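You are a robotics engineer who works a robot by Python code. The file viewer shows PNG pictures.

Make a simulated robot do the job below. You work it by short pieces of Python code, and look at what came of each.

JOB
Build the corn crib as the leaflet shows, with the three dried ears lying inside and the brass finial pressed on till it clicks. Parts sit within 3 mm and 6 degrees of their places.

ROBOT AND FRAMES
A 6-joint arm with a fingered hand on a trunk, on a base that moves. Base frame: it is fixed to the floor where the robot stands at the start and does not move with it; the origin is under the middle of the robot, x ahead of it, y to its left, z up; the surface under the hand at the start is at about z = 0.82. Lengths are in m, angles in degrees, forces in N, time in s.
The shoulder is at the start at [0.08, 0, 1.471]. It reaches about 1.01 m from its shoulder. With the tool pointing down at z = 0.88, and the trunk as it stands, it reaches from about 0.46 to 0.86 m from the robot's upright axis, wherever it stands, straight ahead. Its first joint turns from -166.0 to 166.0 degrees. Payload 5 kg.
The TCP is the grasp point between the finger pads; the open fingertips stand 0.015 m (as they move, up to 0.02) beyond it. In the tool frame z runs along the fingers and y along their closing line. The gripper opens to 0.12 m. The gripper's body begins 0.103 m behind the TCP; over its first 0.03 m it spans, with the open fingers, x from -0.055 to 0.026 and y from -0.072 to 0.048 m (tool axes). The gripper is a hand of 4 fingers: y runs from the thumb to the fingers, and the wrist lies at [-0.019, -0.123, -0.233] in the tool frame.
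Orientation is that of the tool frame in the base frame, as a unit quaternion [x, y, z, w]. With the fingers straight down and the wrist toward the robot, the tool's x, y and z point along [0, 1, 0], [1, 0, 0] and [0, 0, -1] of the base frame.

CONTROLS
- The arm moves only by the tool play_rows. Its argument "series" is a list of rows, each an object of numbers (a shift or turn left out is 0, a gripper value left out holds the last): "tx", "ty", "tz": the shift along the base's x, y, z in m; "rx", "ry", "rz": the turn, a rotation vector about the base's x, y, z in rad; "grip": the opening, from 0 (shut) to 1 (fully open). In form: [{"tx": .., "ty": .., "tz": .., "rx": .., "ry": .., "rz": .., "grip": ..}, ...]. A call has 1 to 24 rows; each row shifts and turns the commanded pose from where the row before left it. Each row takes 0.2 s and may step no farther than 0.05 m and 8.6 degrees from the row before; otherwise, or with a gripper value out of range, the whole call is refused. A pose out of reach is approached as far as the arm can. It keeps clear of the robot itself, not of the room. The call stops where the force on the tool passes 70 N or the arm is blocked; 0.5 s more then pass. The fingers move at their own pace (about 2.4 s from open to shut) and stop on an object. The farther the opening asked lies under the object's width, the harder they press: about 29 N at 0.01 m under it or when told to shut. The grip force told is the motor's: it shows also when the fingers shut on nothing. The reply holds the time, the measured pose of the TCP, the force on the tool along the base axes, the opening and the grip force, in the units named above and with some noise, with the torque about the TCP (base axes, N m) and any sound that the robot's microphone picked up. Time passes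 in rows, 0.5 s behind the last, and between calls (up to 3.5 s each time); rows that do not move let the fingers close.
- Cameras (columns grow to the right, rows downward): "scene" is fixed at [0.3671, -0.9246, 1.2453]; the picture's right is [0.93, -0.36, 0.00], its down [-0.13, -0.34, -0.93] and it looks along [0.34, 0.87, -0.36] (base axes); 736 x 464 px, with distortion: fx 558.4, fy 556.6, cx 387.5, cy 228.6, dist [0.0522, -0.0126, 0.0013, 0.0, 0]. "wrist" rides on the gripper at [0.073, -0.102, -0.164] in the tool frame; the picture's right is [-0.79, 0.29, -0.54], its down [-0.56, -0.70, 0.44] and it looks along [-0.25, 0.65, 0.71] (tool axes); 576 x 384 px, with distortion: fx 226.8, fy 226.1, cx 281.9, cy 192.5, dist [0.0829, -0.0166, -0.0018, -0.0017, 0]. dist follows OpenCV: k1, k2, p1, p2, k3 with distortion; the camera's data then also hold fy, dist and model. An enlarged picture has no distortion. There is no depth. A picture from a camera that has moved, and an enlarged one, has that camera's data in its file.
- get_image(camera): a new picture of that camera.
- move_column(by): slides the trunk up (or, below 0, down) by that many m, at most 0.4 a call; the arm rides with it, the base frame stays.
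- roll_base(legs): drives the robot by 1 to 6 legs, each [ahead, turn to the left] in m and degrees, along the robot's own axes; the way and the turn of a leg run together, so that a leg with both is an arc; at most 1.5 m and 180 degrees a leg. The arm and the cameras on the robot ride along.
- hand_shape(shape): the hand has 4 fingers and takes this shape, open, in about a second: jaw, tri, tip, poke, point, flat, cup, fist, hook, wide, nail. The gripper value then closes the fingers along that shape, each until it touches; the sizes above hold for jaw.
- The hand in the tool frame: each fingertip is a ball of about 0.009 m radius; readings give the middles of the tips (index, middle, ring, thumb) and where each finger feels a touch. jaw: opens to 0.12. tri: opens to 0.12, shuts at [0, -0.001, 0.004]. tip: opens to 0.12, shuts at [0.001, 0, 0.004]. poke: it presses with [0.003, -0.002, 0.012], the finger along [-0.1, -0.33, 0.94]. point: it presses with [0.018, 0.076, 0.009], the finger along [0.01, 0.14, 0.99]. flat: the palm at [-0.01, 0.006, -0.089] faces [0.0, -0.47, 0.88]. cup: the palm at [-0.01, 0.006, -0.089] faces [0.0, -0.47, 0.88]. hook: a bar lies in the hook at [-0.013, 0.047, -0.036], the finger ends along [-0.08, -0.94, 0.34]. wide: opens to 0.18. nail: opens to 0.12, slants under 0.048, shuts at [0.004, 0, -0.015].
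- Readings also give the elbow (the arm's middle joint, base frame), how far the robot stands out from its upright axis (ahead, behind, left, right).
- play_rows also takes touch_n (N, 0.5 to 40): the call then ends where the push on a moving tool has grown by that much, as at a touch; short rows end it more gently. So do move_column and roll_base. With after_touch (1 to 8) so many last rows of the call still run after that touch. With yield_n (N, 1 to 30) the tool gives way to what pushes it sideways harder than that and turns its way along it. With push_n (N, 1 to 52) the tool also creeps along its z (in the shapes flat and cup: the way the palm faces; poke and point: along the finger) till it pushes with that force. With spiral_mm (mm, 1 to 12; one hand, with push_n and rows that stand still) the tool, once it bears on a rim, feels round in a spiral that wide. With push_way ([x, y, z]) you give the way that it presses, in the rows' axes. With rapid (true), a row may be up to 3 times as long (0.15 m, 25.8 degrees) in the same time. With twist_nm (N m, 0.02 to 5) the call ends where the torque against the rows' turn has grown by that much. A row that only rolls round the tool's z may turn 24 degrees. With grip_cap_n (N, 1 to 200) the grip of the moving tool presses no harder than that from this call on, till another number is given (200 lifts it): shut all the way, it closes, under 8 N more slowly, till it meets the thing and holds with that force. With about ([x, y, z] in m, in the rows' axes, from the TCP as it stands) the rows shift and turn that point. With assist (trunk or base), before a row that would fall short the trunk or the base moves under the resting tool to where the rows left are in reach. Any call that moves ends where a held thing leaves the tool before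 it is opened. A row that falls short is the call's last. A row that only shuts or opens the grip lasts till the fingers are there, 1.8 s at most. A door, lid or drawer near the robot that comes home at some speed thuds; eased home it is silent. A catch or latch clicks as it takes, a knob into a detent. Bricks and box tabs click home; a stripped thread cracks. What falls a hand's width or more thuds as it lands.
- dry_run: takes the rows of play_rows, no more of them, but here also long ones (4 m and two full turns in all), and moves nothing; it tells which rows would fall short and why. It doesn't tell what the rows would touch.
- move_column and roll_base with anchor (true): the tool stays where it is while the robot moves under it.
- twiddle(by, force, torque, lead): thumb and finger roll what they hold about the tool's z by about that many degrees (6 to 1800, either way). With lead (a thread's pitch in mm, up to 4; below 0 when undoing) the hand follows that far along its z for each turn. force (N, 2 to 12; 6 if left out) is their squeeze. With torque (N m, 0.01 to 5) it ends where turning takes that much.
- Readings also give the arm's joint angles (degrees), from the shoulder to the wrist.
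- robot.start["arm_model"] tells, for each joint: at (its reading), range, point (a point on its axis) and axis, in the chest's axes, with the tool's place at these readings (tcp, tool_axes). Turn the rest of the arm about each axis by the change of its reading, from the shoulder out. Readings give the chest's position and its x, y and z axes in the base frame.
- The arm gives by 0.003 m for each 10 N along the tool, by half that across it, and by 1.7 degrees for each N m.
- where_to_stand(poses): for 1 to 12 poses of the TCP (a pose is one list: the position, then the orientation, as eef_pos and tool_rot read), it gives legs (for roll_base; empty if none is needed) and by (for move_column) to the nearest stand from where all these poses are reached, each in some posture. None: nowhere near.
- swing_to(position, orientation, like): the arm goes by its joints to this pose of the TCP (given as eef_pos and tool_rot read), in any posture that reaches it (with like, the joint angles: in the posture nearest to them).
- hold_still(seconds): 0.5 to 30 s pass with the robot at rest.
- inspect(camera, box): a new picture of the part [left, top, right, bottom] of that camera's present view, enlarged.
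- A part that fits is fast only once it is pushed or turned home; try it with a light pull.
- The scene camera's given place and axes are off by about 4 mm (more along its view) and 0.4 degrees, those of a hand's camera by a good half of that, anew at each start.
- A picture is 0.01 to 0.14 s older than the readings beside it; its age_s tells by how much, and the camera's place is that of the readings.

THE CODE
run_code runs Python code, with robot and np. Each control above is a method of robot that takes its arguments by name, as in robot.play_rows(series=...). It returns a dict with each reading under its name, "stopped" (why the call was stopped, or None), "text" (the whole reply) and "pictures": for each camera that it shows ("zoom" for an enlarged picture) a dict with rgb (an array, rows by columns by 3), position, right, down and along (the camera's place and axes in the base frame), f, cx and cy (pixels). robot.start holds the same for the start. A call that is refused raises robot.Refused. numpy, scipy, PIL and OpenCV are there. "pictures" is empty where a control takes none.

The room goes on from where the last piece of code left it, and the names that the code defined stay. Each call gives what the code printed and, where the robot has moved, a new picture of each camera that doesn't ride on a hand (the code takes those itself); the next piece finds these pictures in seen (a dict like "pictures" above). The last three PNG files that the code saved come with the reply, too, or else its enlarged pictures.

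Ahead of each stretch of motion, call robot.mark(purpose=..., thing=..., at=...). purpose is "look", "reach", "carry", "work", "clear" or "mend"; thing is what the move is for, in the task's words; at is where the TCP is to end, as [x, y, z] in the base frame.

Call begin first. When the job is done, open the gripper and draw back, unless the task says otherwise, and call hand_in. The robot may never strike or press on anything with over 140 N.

Request:
begin()

```text
The code runs in /workdir/runs/start0.
t: 0.0
eef_pos: [0.5729, 0.4275, 1.0831]
tool_rot: [0.708, 0.706, 0.0, 0.0]
contact_force: [0.3, 0.5, 0.1]
wrist_torque: [-0.02, -0.02, 0.04]
gripper_width: 0.1195
gripper_force: 0.1
shape: jaw
fingertips: [[0.0082, 0.0675, 0.0042], [-0.0143, 0.0686, 0.0056], [-0.0355, 0.0686, 0.0005], [0.0, -0.0697, 0.0021]]
joint angles: [-47.8, 32.7, 0.0, 93.1, -26.7, -98.0, 37.4]
elbow: [0.2508, 0.1872, 1.1474]
trunk travel left (down, up): [-0.75, 0.09]
robot x, y, heading: [-0.0002, -0.0014, 0.0]
stands out: [0.665, 0.296, 0.518, 0.338]
chest position: [-0.0011, -0.0013, 1.4714]
chest axes: [[1.0, 0.0, -0.0001], [0.0, 1.0, -0.0001], [0.0001, 0.0001, 1.0]]
at 0 s; pictures: scene
```

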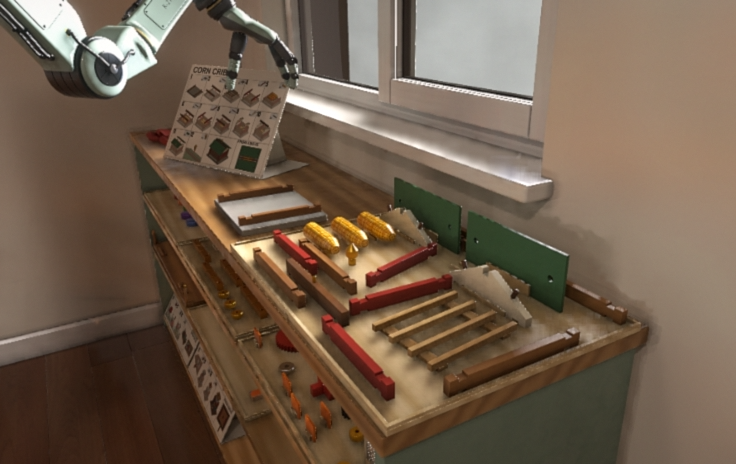

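```python
import pickle, cv2
from PIL import Image
def save(p,name,scale=1):
    im=Image.fromarray(p['rgb'])
    if scale!=1: im=im.resize((int(im.width*scale),int(im.height*scale)),Image.LANCZOS)
    im.save(name)
print(robot.start.keys())
print(robot.start['arm_model'])
r=robot.inspect(camera='scene',box=[150,50,310,190]); p=r['pictures']['zoom']; print({k:v for k,v in p.items() if k!='rgb'},p['rgb'].shape)
save(p,'leaf.png')
w=robot.get_image(camera='wrist'); pw=w['pictures']['wrist']; save(pw,'w0.png',2)
print({k:v for k,v in pw.items() if k!='rgb'})
print(w['text'])
```

```text
dict_keys(['stopped', 'text', 't', 'eef_pos', 'tool_rot', 'contact_force', 'wrist_torque', 'gripper_width', 'gripper_force', 'shape', 'fingertips', 'joint angles', 'elbow', 'trunk travel left (down, up)', 'robot x, y, heading', 'stands out', 'chest position', 'chest axes', 'pictures', 'arm_model'])
{'at': [-47.78, 32.66, 0.0, 93.14, -26.71, -98.03, 37.45], 'range': [[-164.0, 164.0], [-66.0, 124.0], [0.0, 0.0], [2.0, 147.0], [-164.0, 164.0], [-115.0, 115.0], [-172.0, 172.0]], 'point': [[0.0799, -0.0002, 0.1051], [0.0799, -0.0002, 0.0001], [0.1242, 0.0486, -0.1027], [0.2494, 0.1867, -0.3217], [0.3239, 0.2688, -0.2895], [0.4499, 0.4076, -0.1543], [0.4919, 0.4076, -0.2102]], 'axis': [[0.0001, 0.0001, -1.0], [0.7406, -0.672, 0.0], [0.0, 0.0, 0.0], [0.7406, -0.672, 0.0], [0.5449, 0.6006, 0.5851], [0.4849, -0.795, 0.3644], [0.6012, 0.0004, -0.7991]], 'slides': [False, False, False, False, False, False, False], 'tcp': [0.5726, 0.4272, -0.3873], 'tool_axes': [[0.0012, 1.0, 0.0014], [1.0, -0.0012, -0.0008], [-0.0008, 0.0014, -1.0]]}
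{'position': array([ 0.3671, -0.9246,  1.2453]), 'right': array([ 0.9331, -0.3596,  0.    ]), 'down': array([-0.13  , -0.3374, -0.9324]), 'along': array([ 0.3353,  0.87  , -0.3615]), 'f': 1841.0, 'cx': 883.0, 'cy': 587.8, 'age_s': 0.02} (461, 736, 3)
{'position': array([0.4724, 0.5023, 1.2478]), 'right': array([ 0.2876, -0.7904,  0.5409]), 'down': array([-0.7014, -0.5584, -0.4429]), 'along': array([ 0.652 , -0.2521, -0.715 ]), 'f': 226.8, 'cx': 281.9, 'cy': 192.5, 'fy': 226.1, 'dist': array([ 0.0829, -0.0166, -0.0018, -0.0017,  0.    ]), 'model': 'radial', 'age_s': 0.021}
taken
at 0 s; pictures: leaf.png, w0.png
```

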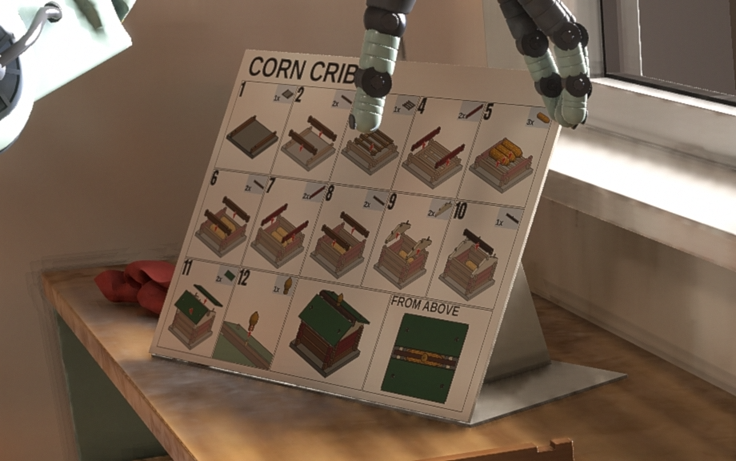

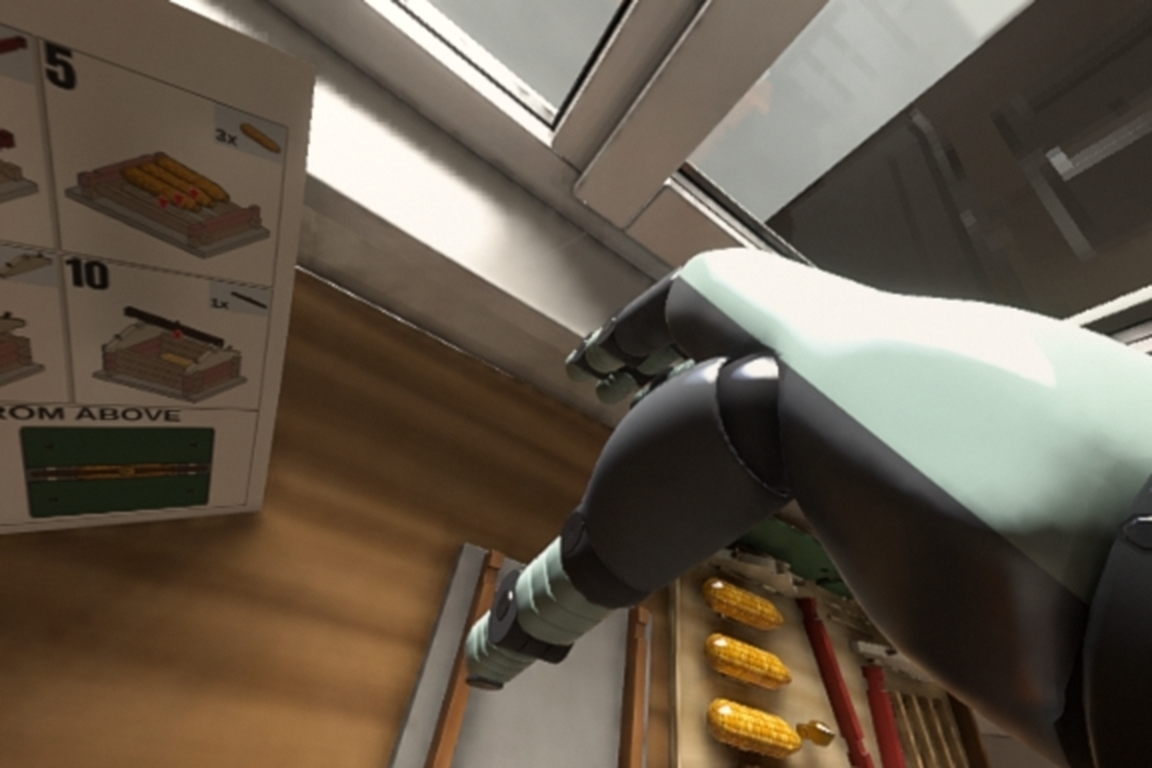

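```python
def zoom(box,name,cam='scene',scale=1):
    r=robot.inspect(camera=cam,box=box); p=r['pictures']['zoom']; save(p,name,scale); return p
def zstack(box,name,cam='scene',n=6,scale=1.5,gain=1.0):
    ps=[robot.inspect(camera=cam,box=box)['pictures']['zoom'] for i in range(n)]
    p=dict(ps[0]); a=np.mean([q['rgb'].astype(float) for q in ps],0)
    p['rgb']=np.clip(a*gain,0,255).astype(np.uint8); save(p,name,scale); return p
a=zstack([175,68,245,122],'a.png',gain=1.6,scale=2)
b=zstack([225,72,295,126],'b.png',gain=1.6,scale=2)
c=zstack([168,100,238,154],'c.png',gain=1.6,scale=2)
print(a['rgb'].shape,a['f'])
```

```text
(461, 736, 3) 4765.8
at 0 s; pictures: a.png, b.png, c.png
```

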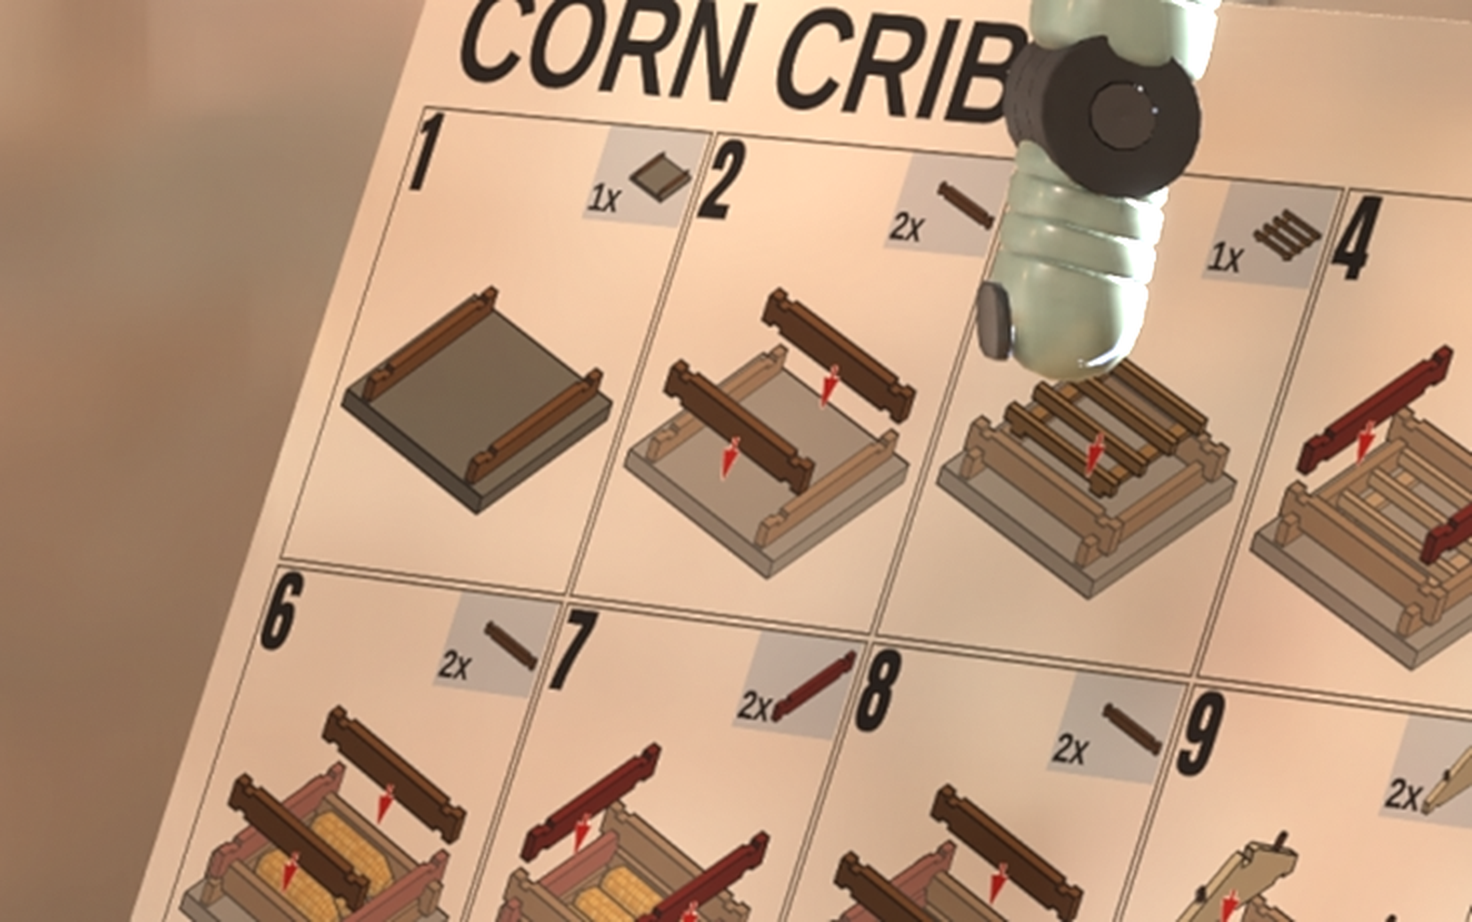

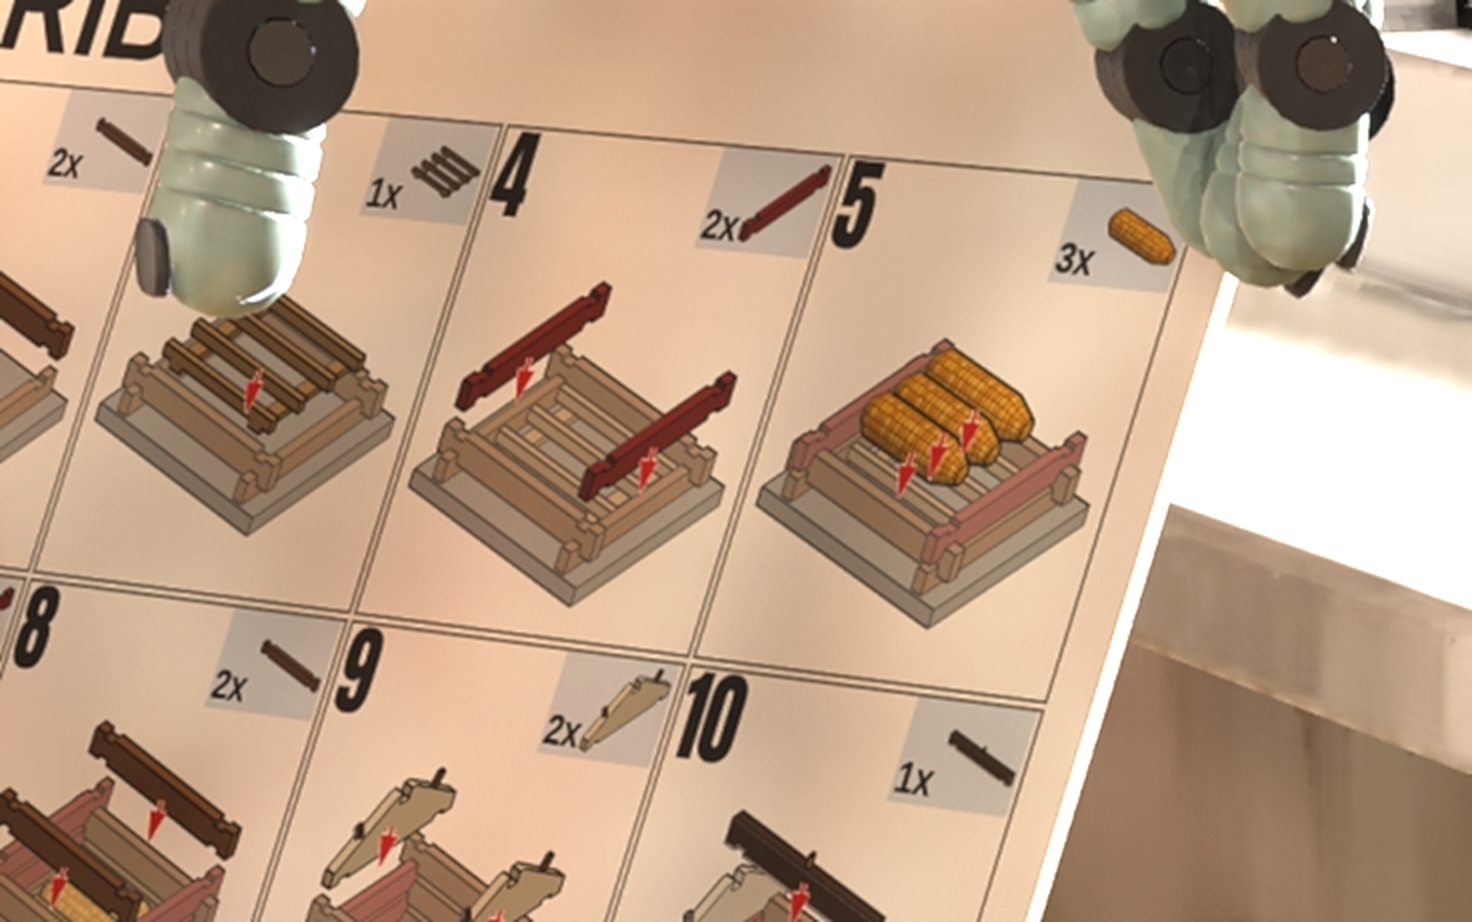

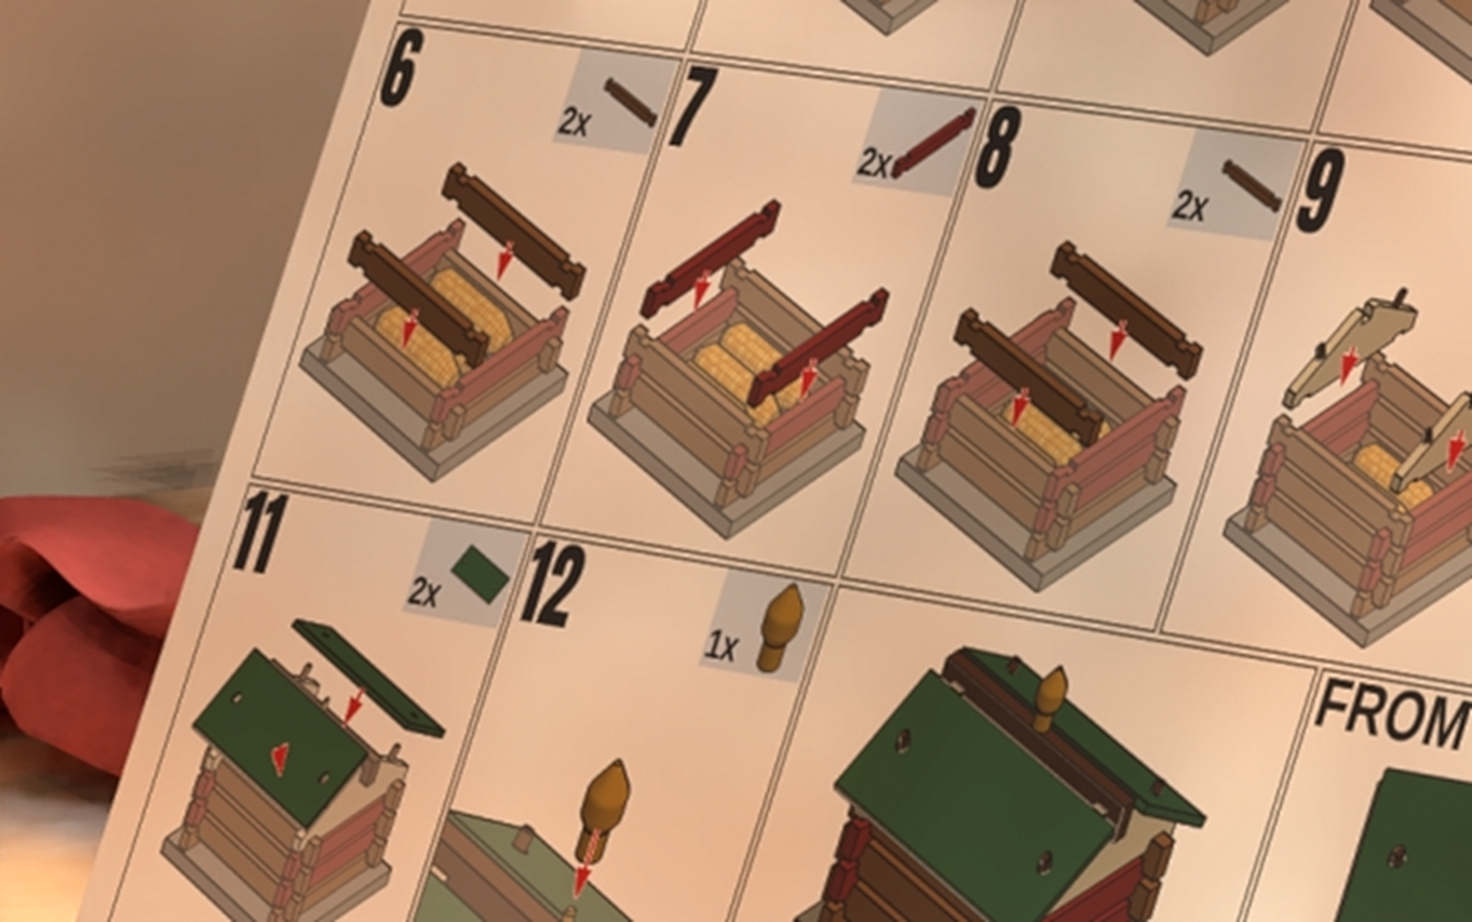

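```python
a=zstack([215,105,285,150],'a.png',gain=1.6,scale=2)
b=zstack([165,128,235,172],'b.png',gain=1.8,scale=2)
c=zstack([200,134,270,180],'c.png',gain=1.8,scale=2)
```

```text
at 0 s; pictures: a.png, b.png, c.png
```

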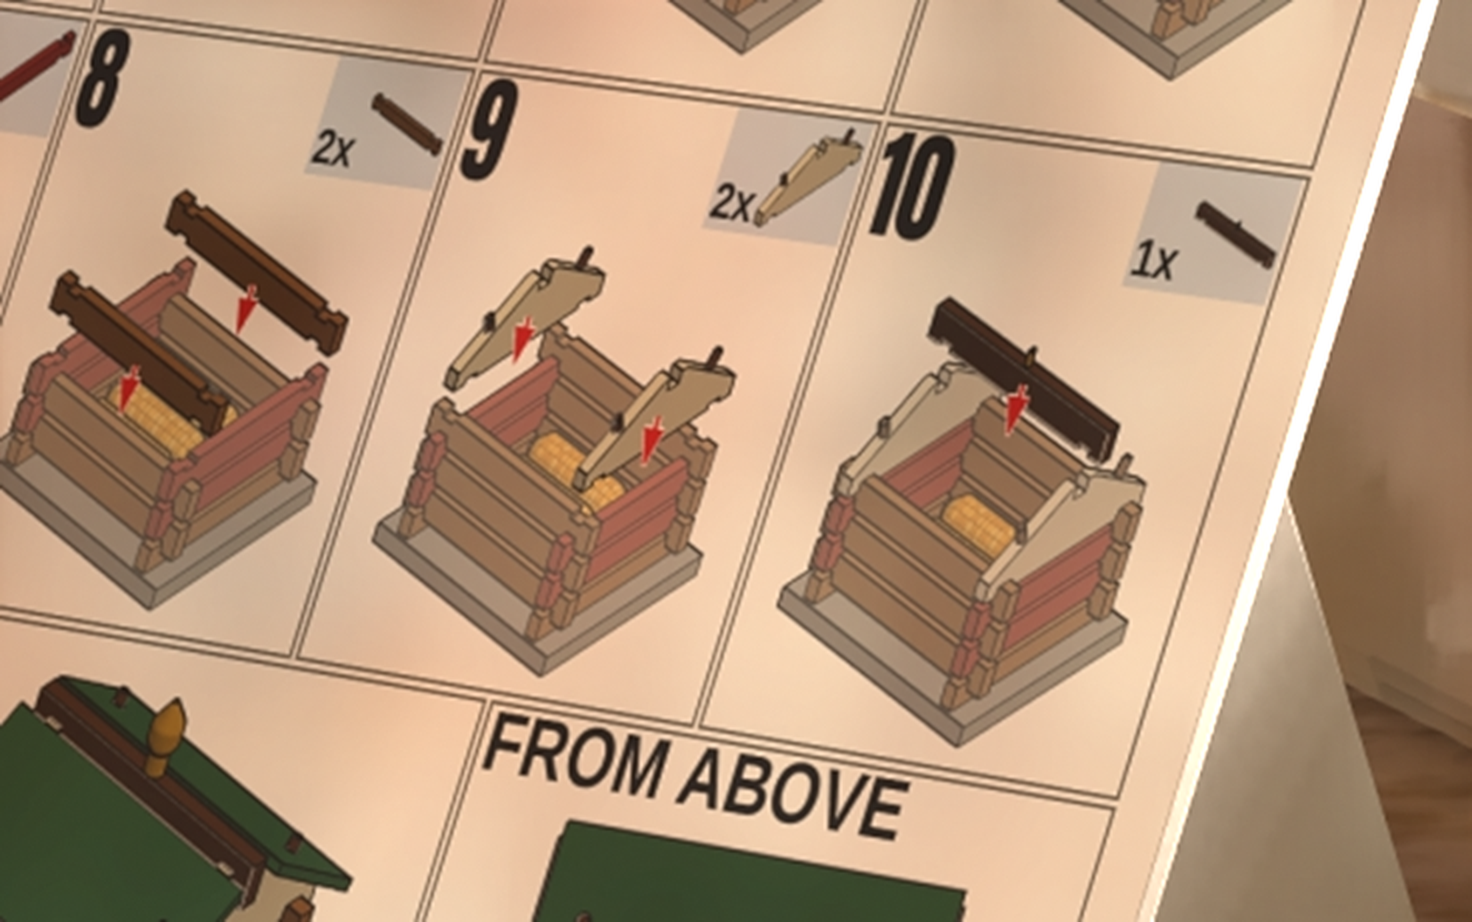

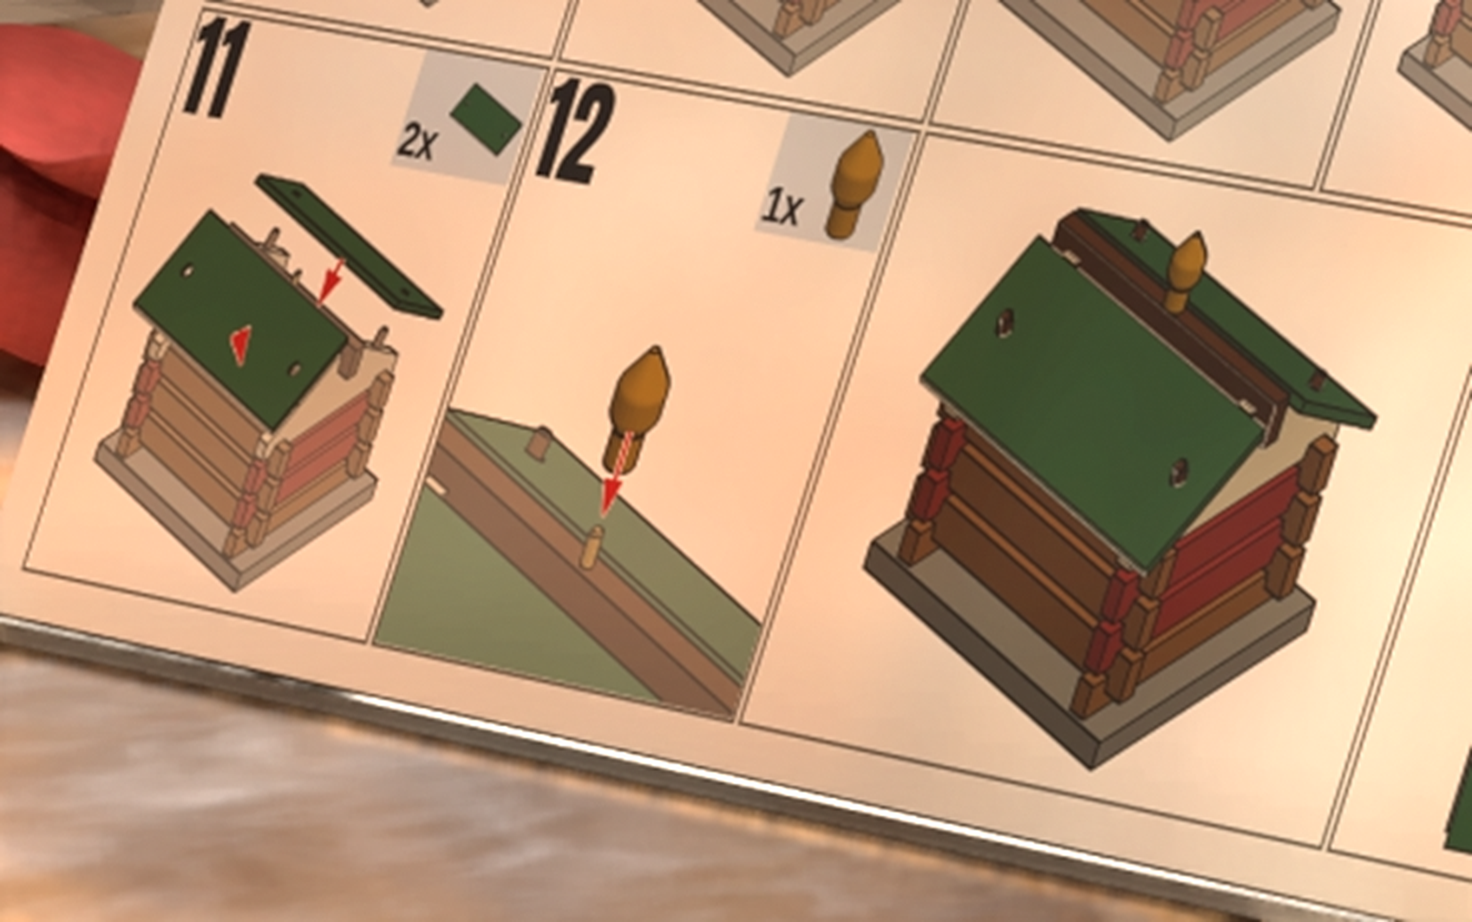

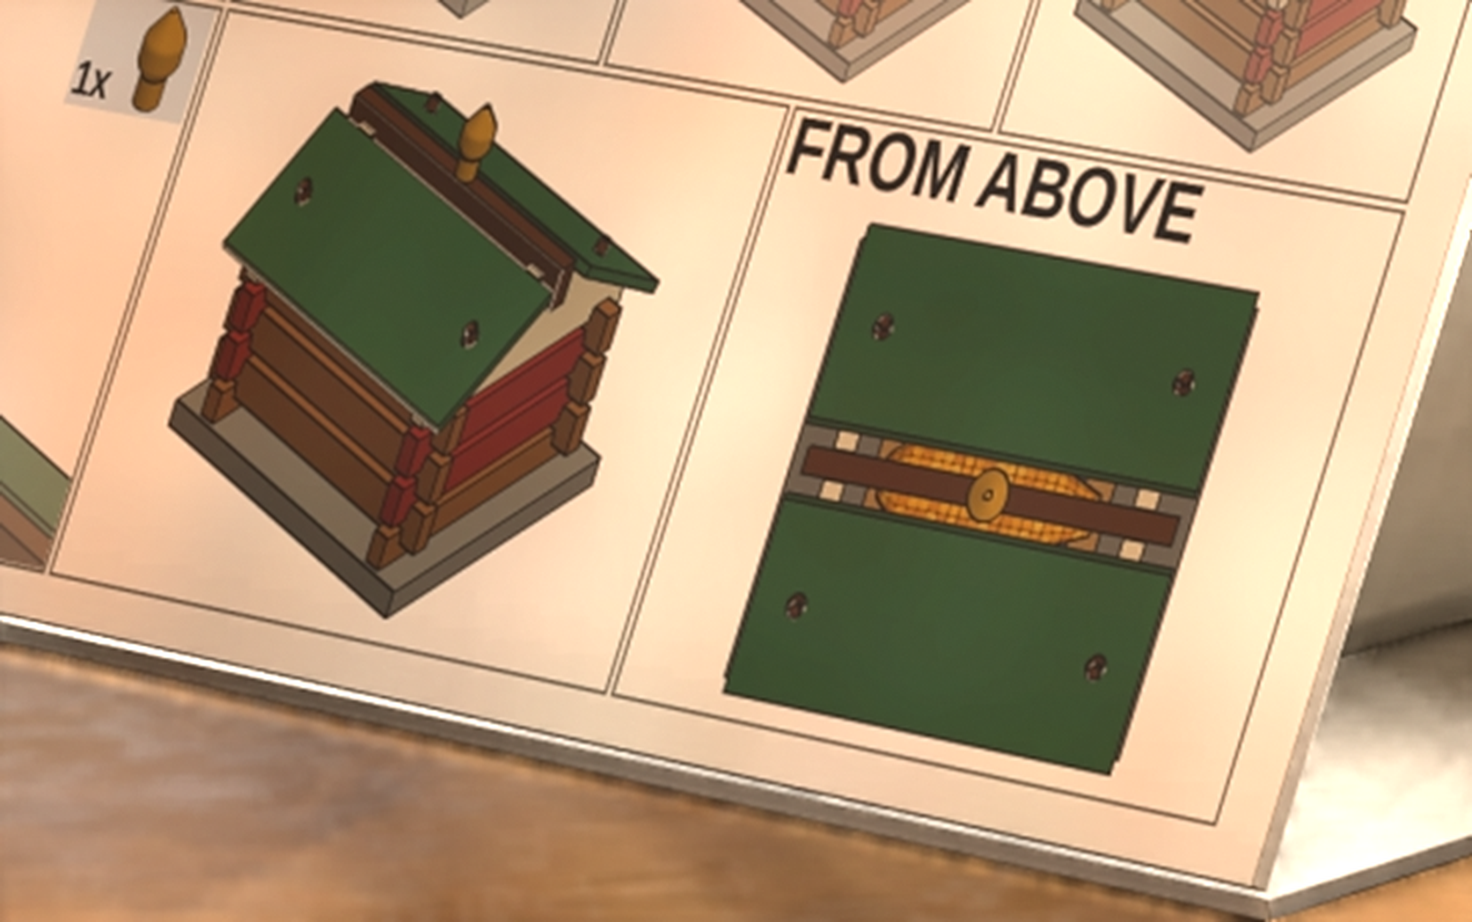

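```python
a=zstack([205,170,345,250],'a.png',gain=1.2,scale=2)
b=zstack([225,195,455,340],'b.png',gain=1.2,scale=2)
c=zstack([370,170,660,360],'c.png',gain=1.2,scale=2)
```

```text
at 0 s; pictures: a.png, b.png, c.png
```

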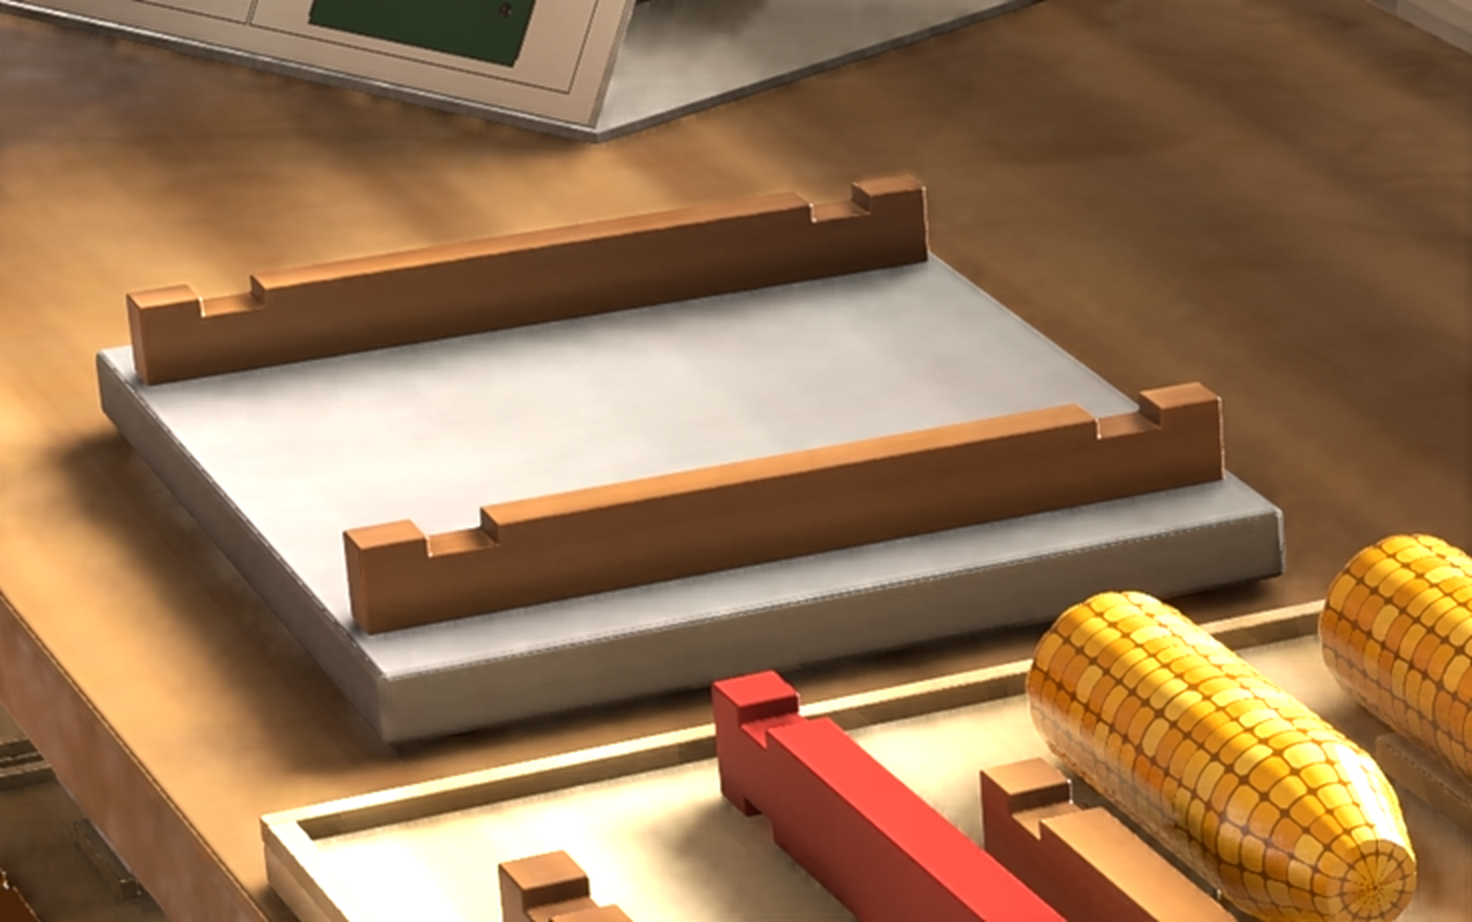

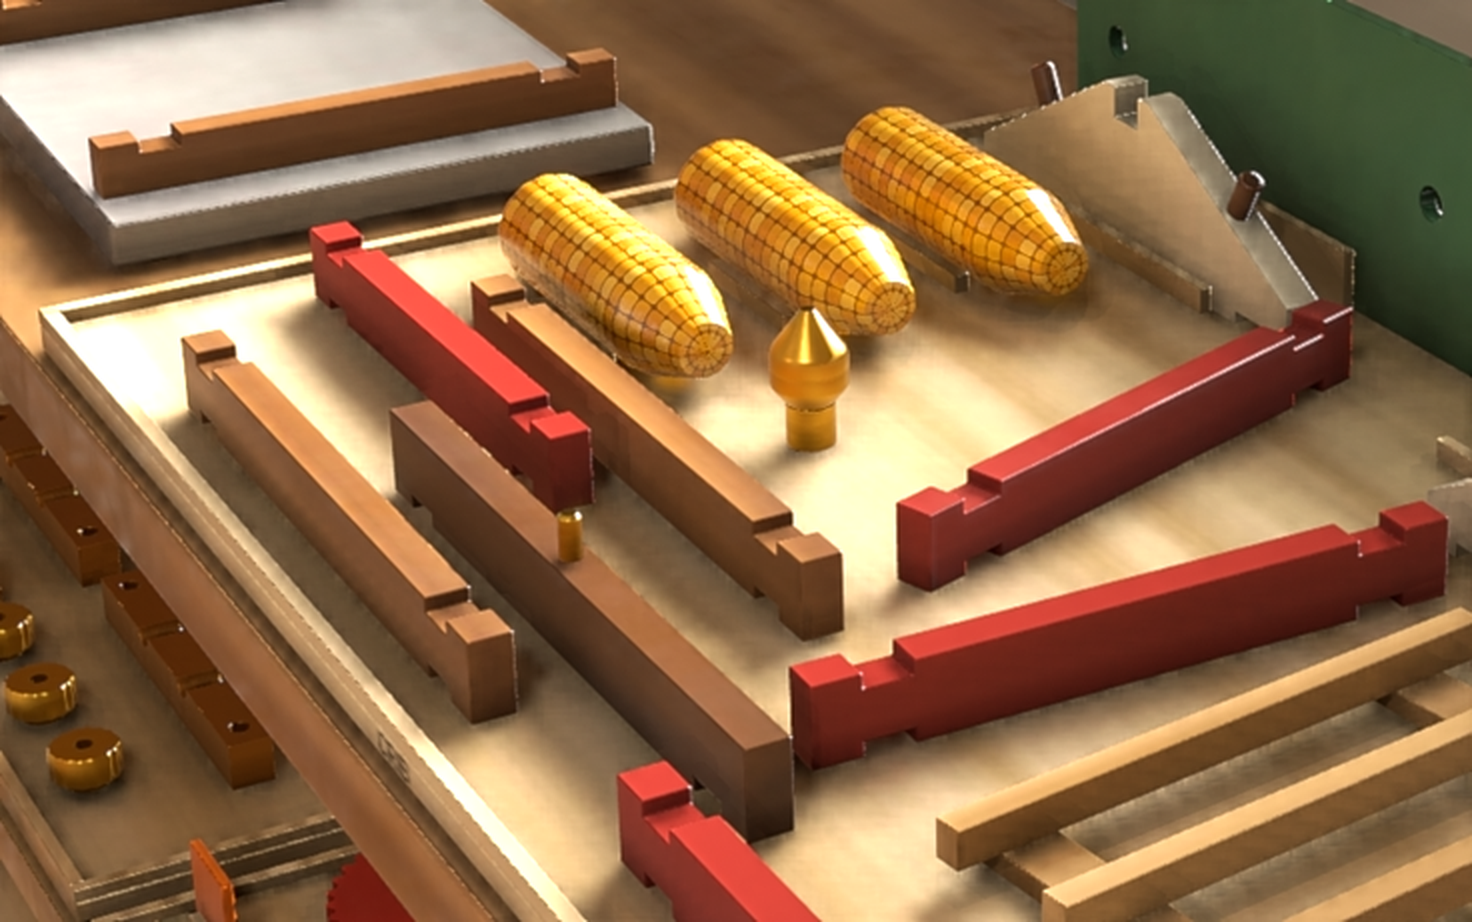

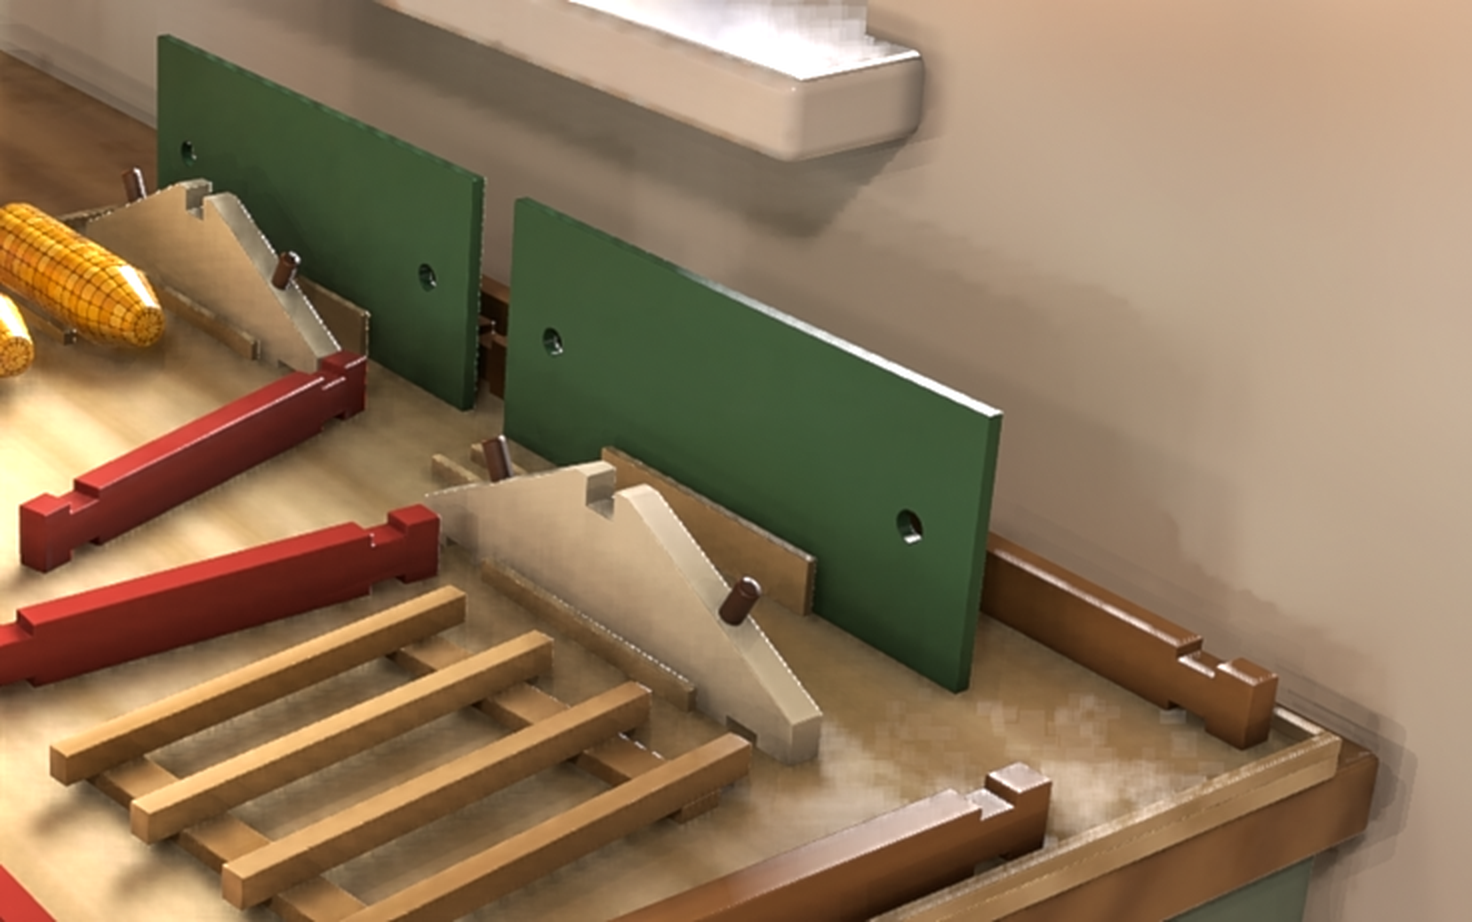

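```python
a=zstack([300,280,600,450],'a.png',gain=1.3,scale=2)
b=zstack([430,205,510,265],'b.png',gain=2,scale=2)
c=zstack([540,260,660,350],'c.png',gain=1.6,scale=2)
```

```text
at 0 s; pictures: a.png, b.png, c.png
```

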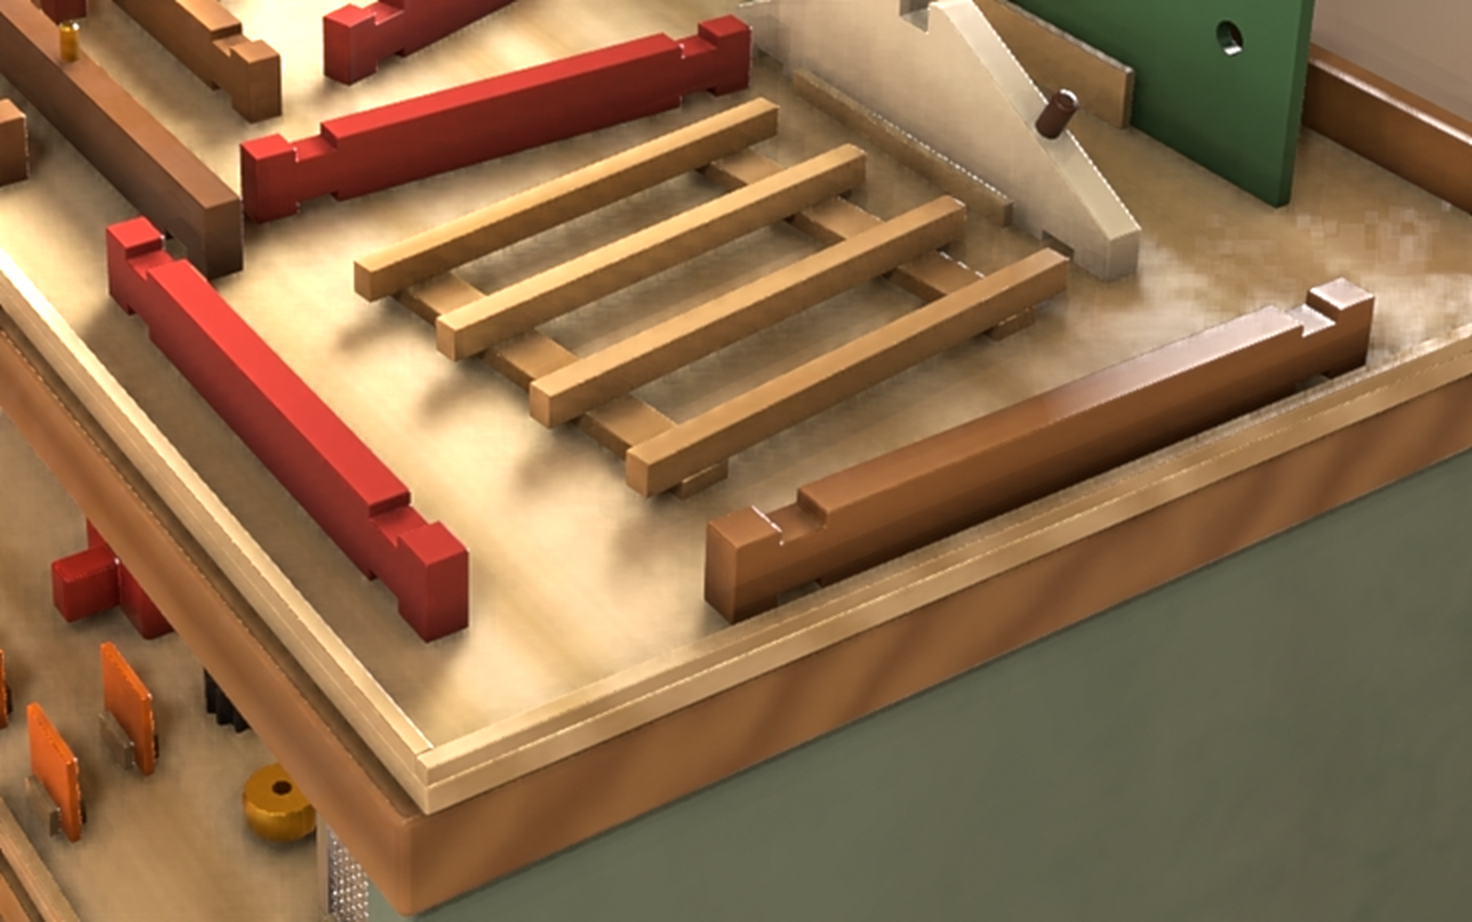

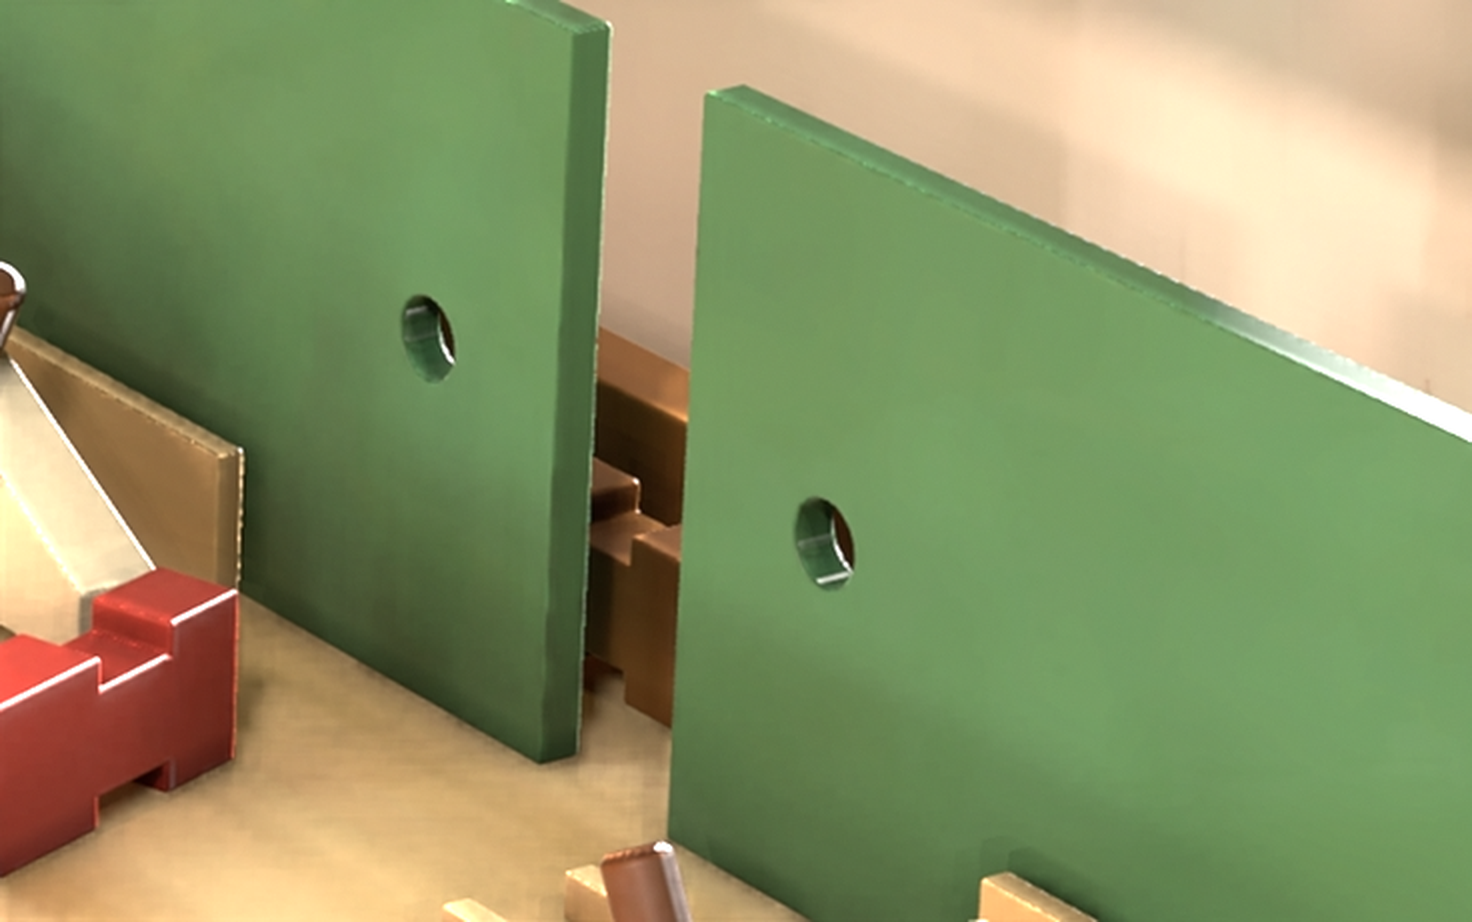

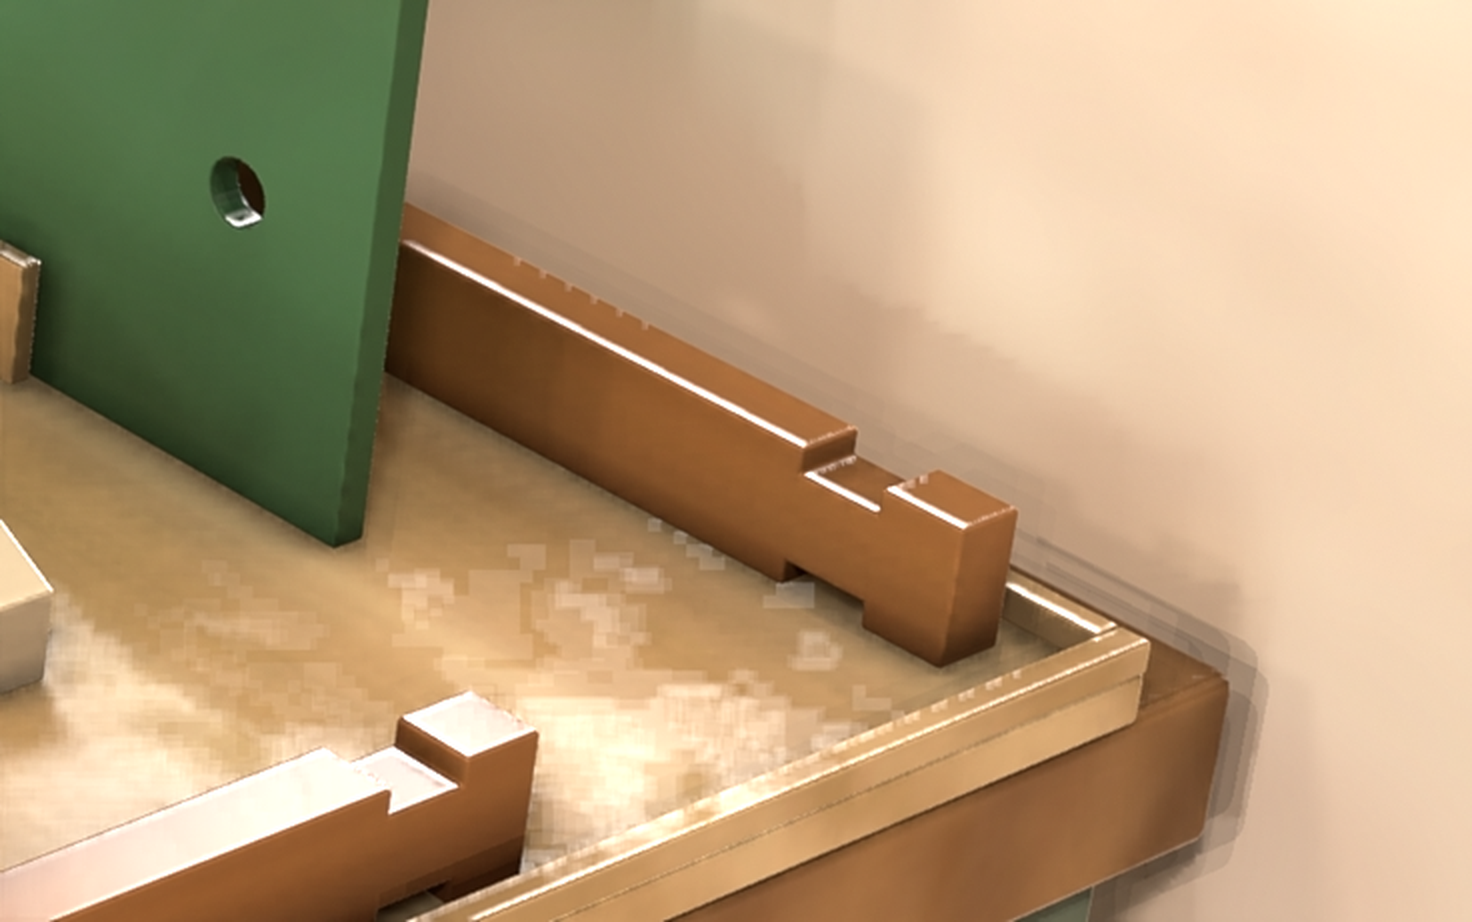

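```python
a=zstack([320,240,520,384],'a.png',cam='wrist',gain=1.3,scale=2)
b=zstack([180,250,380,384],'b.png',cam='wrist',gain=1.3,scale=2)
s=robot.get_image(camera='scene')['pictures']['scene']; save(s,'c.png',2)
```

```text
at 0 s; pictures: a.png, b.png, c.png
```

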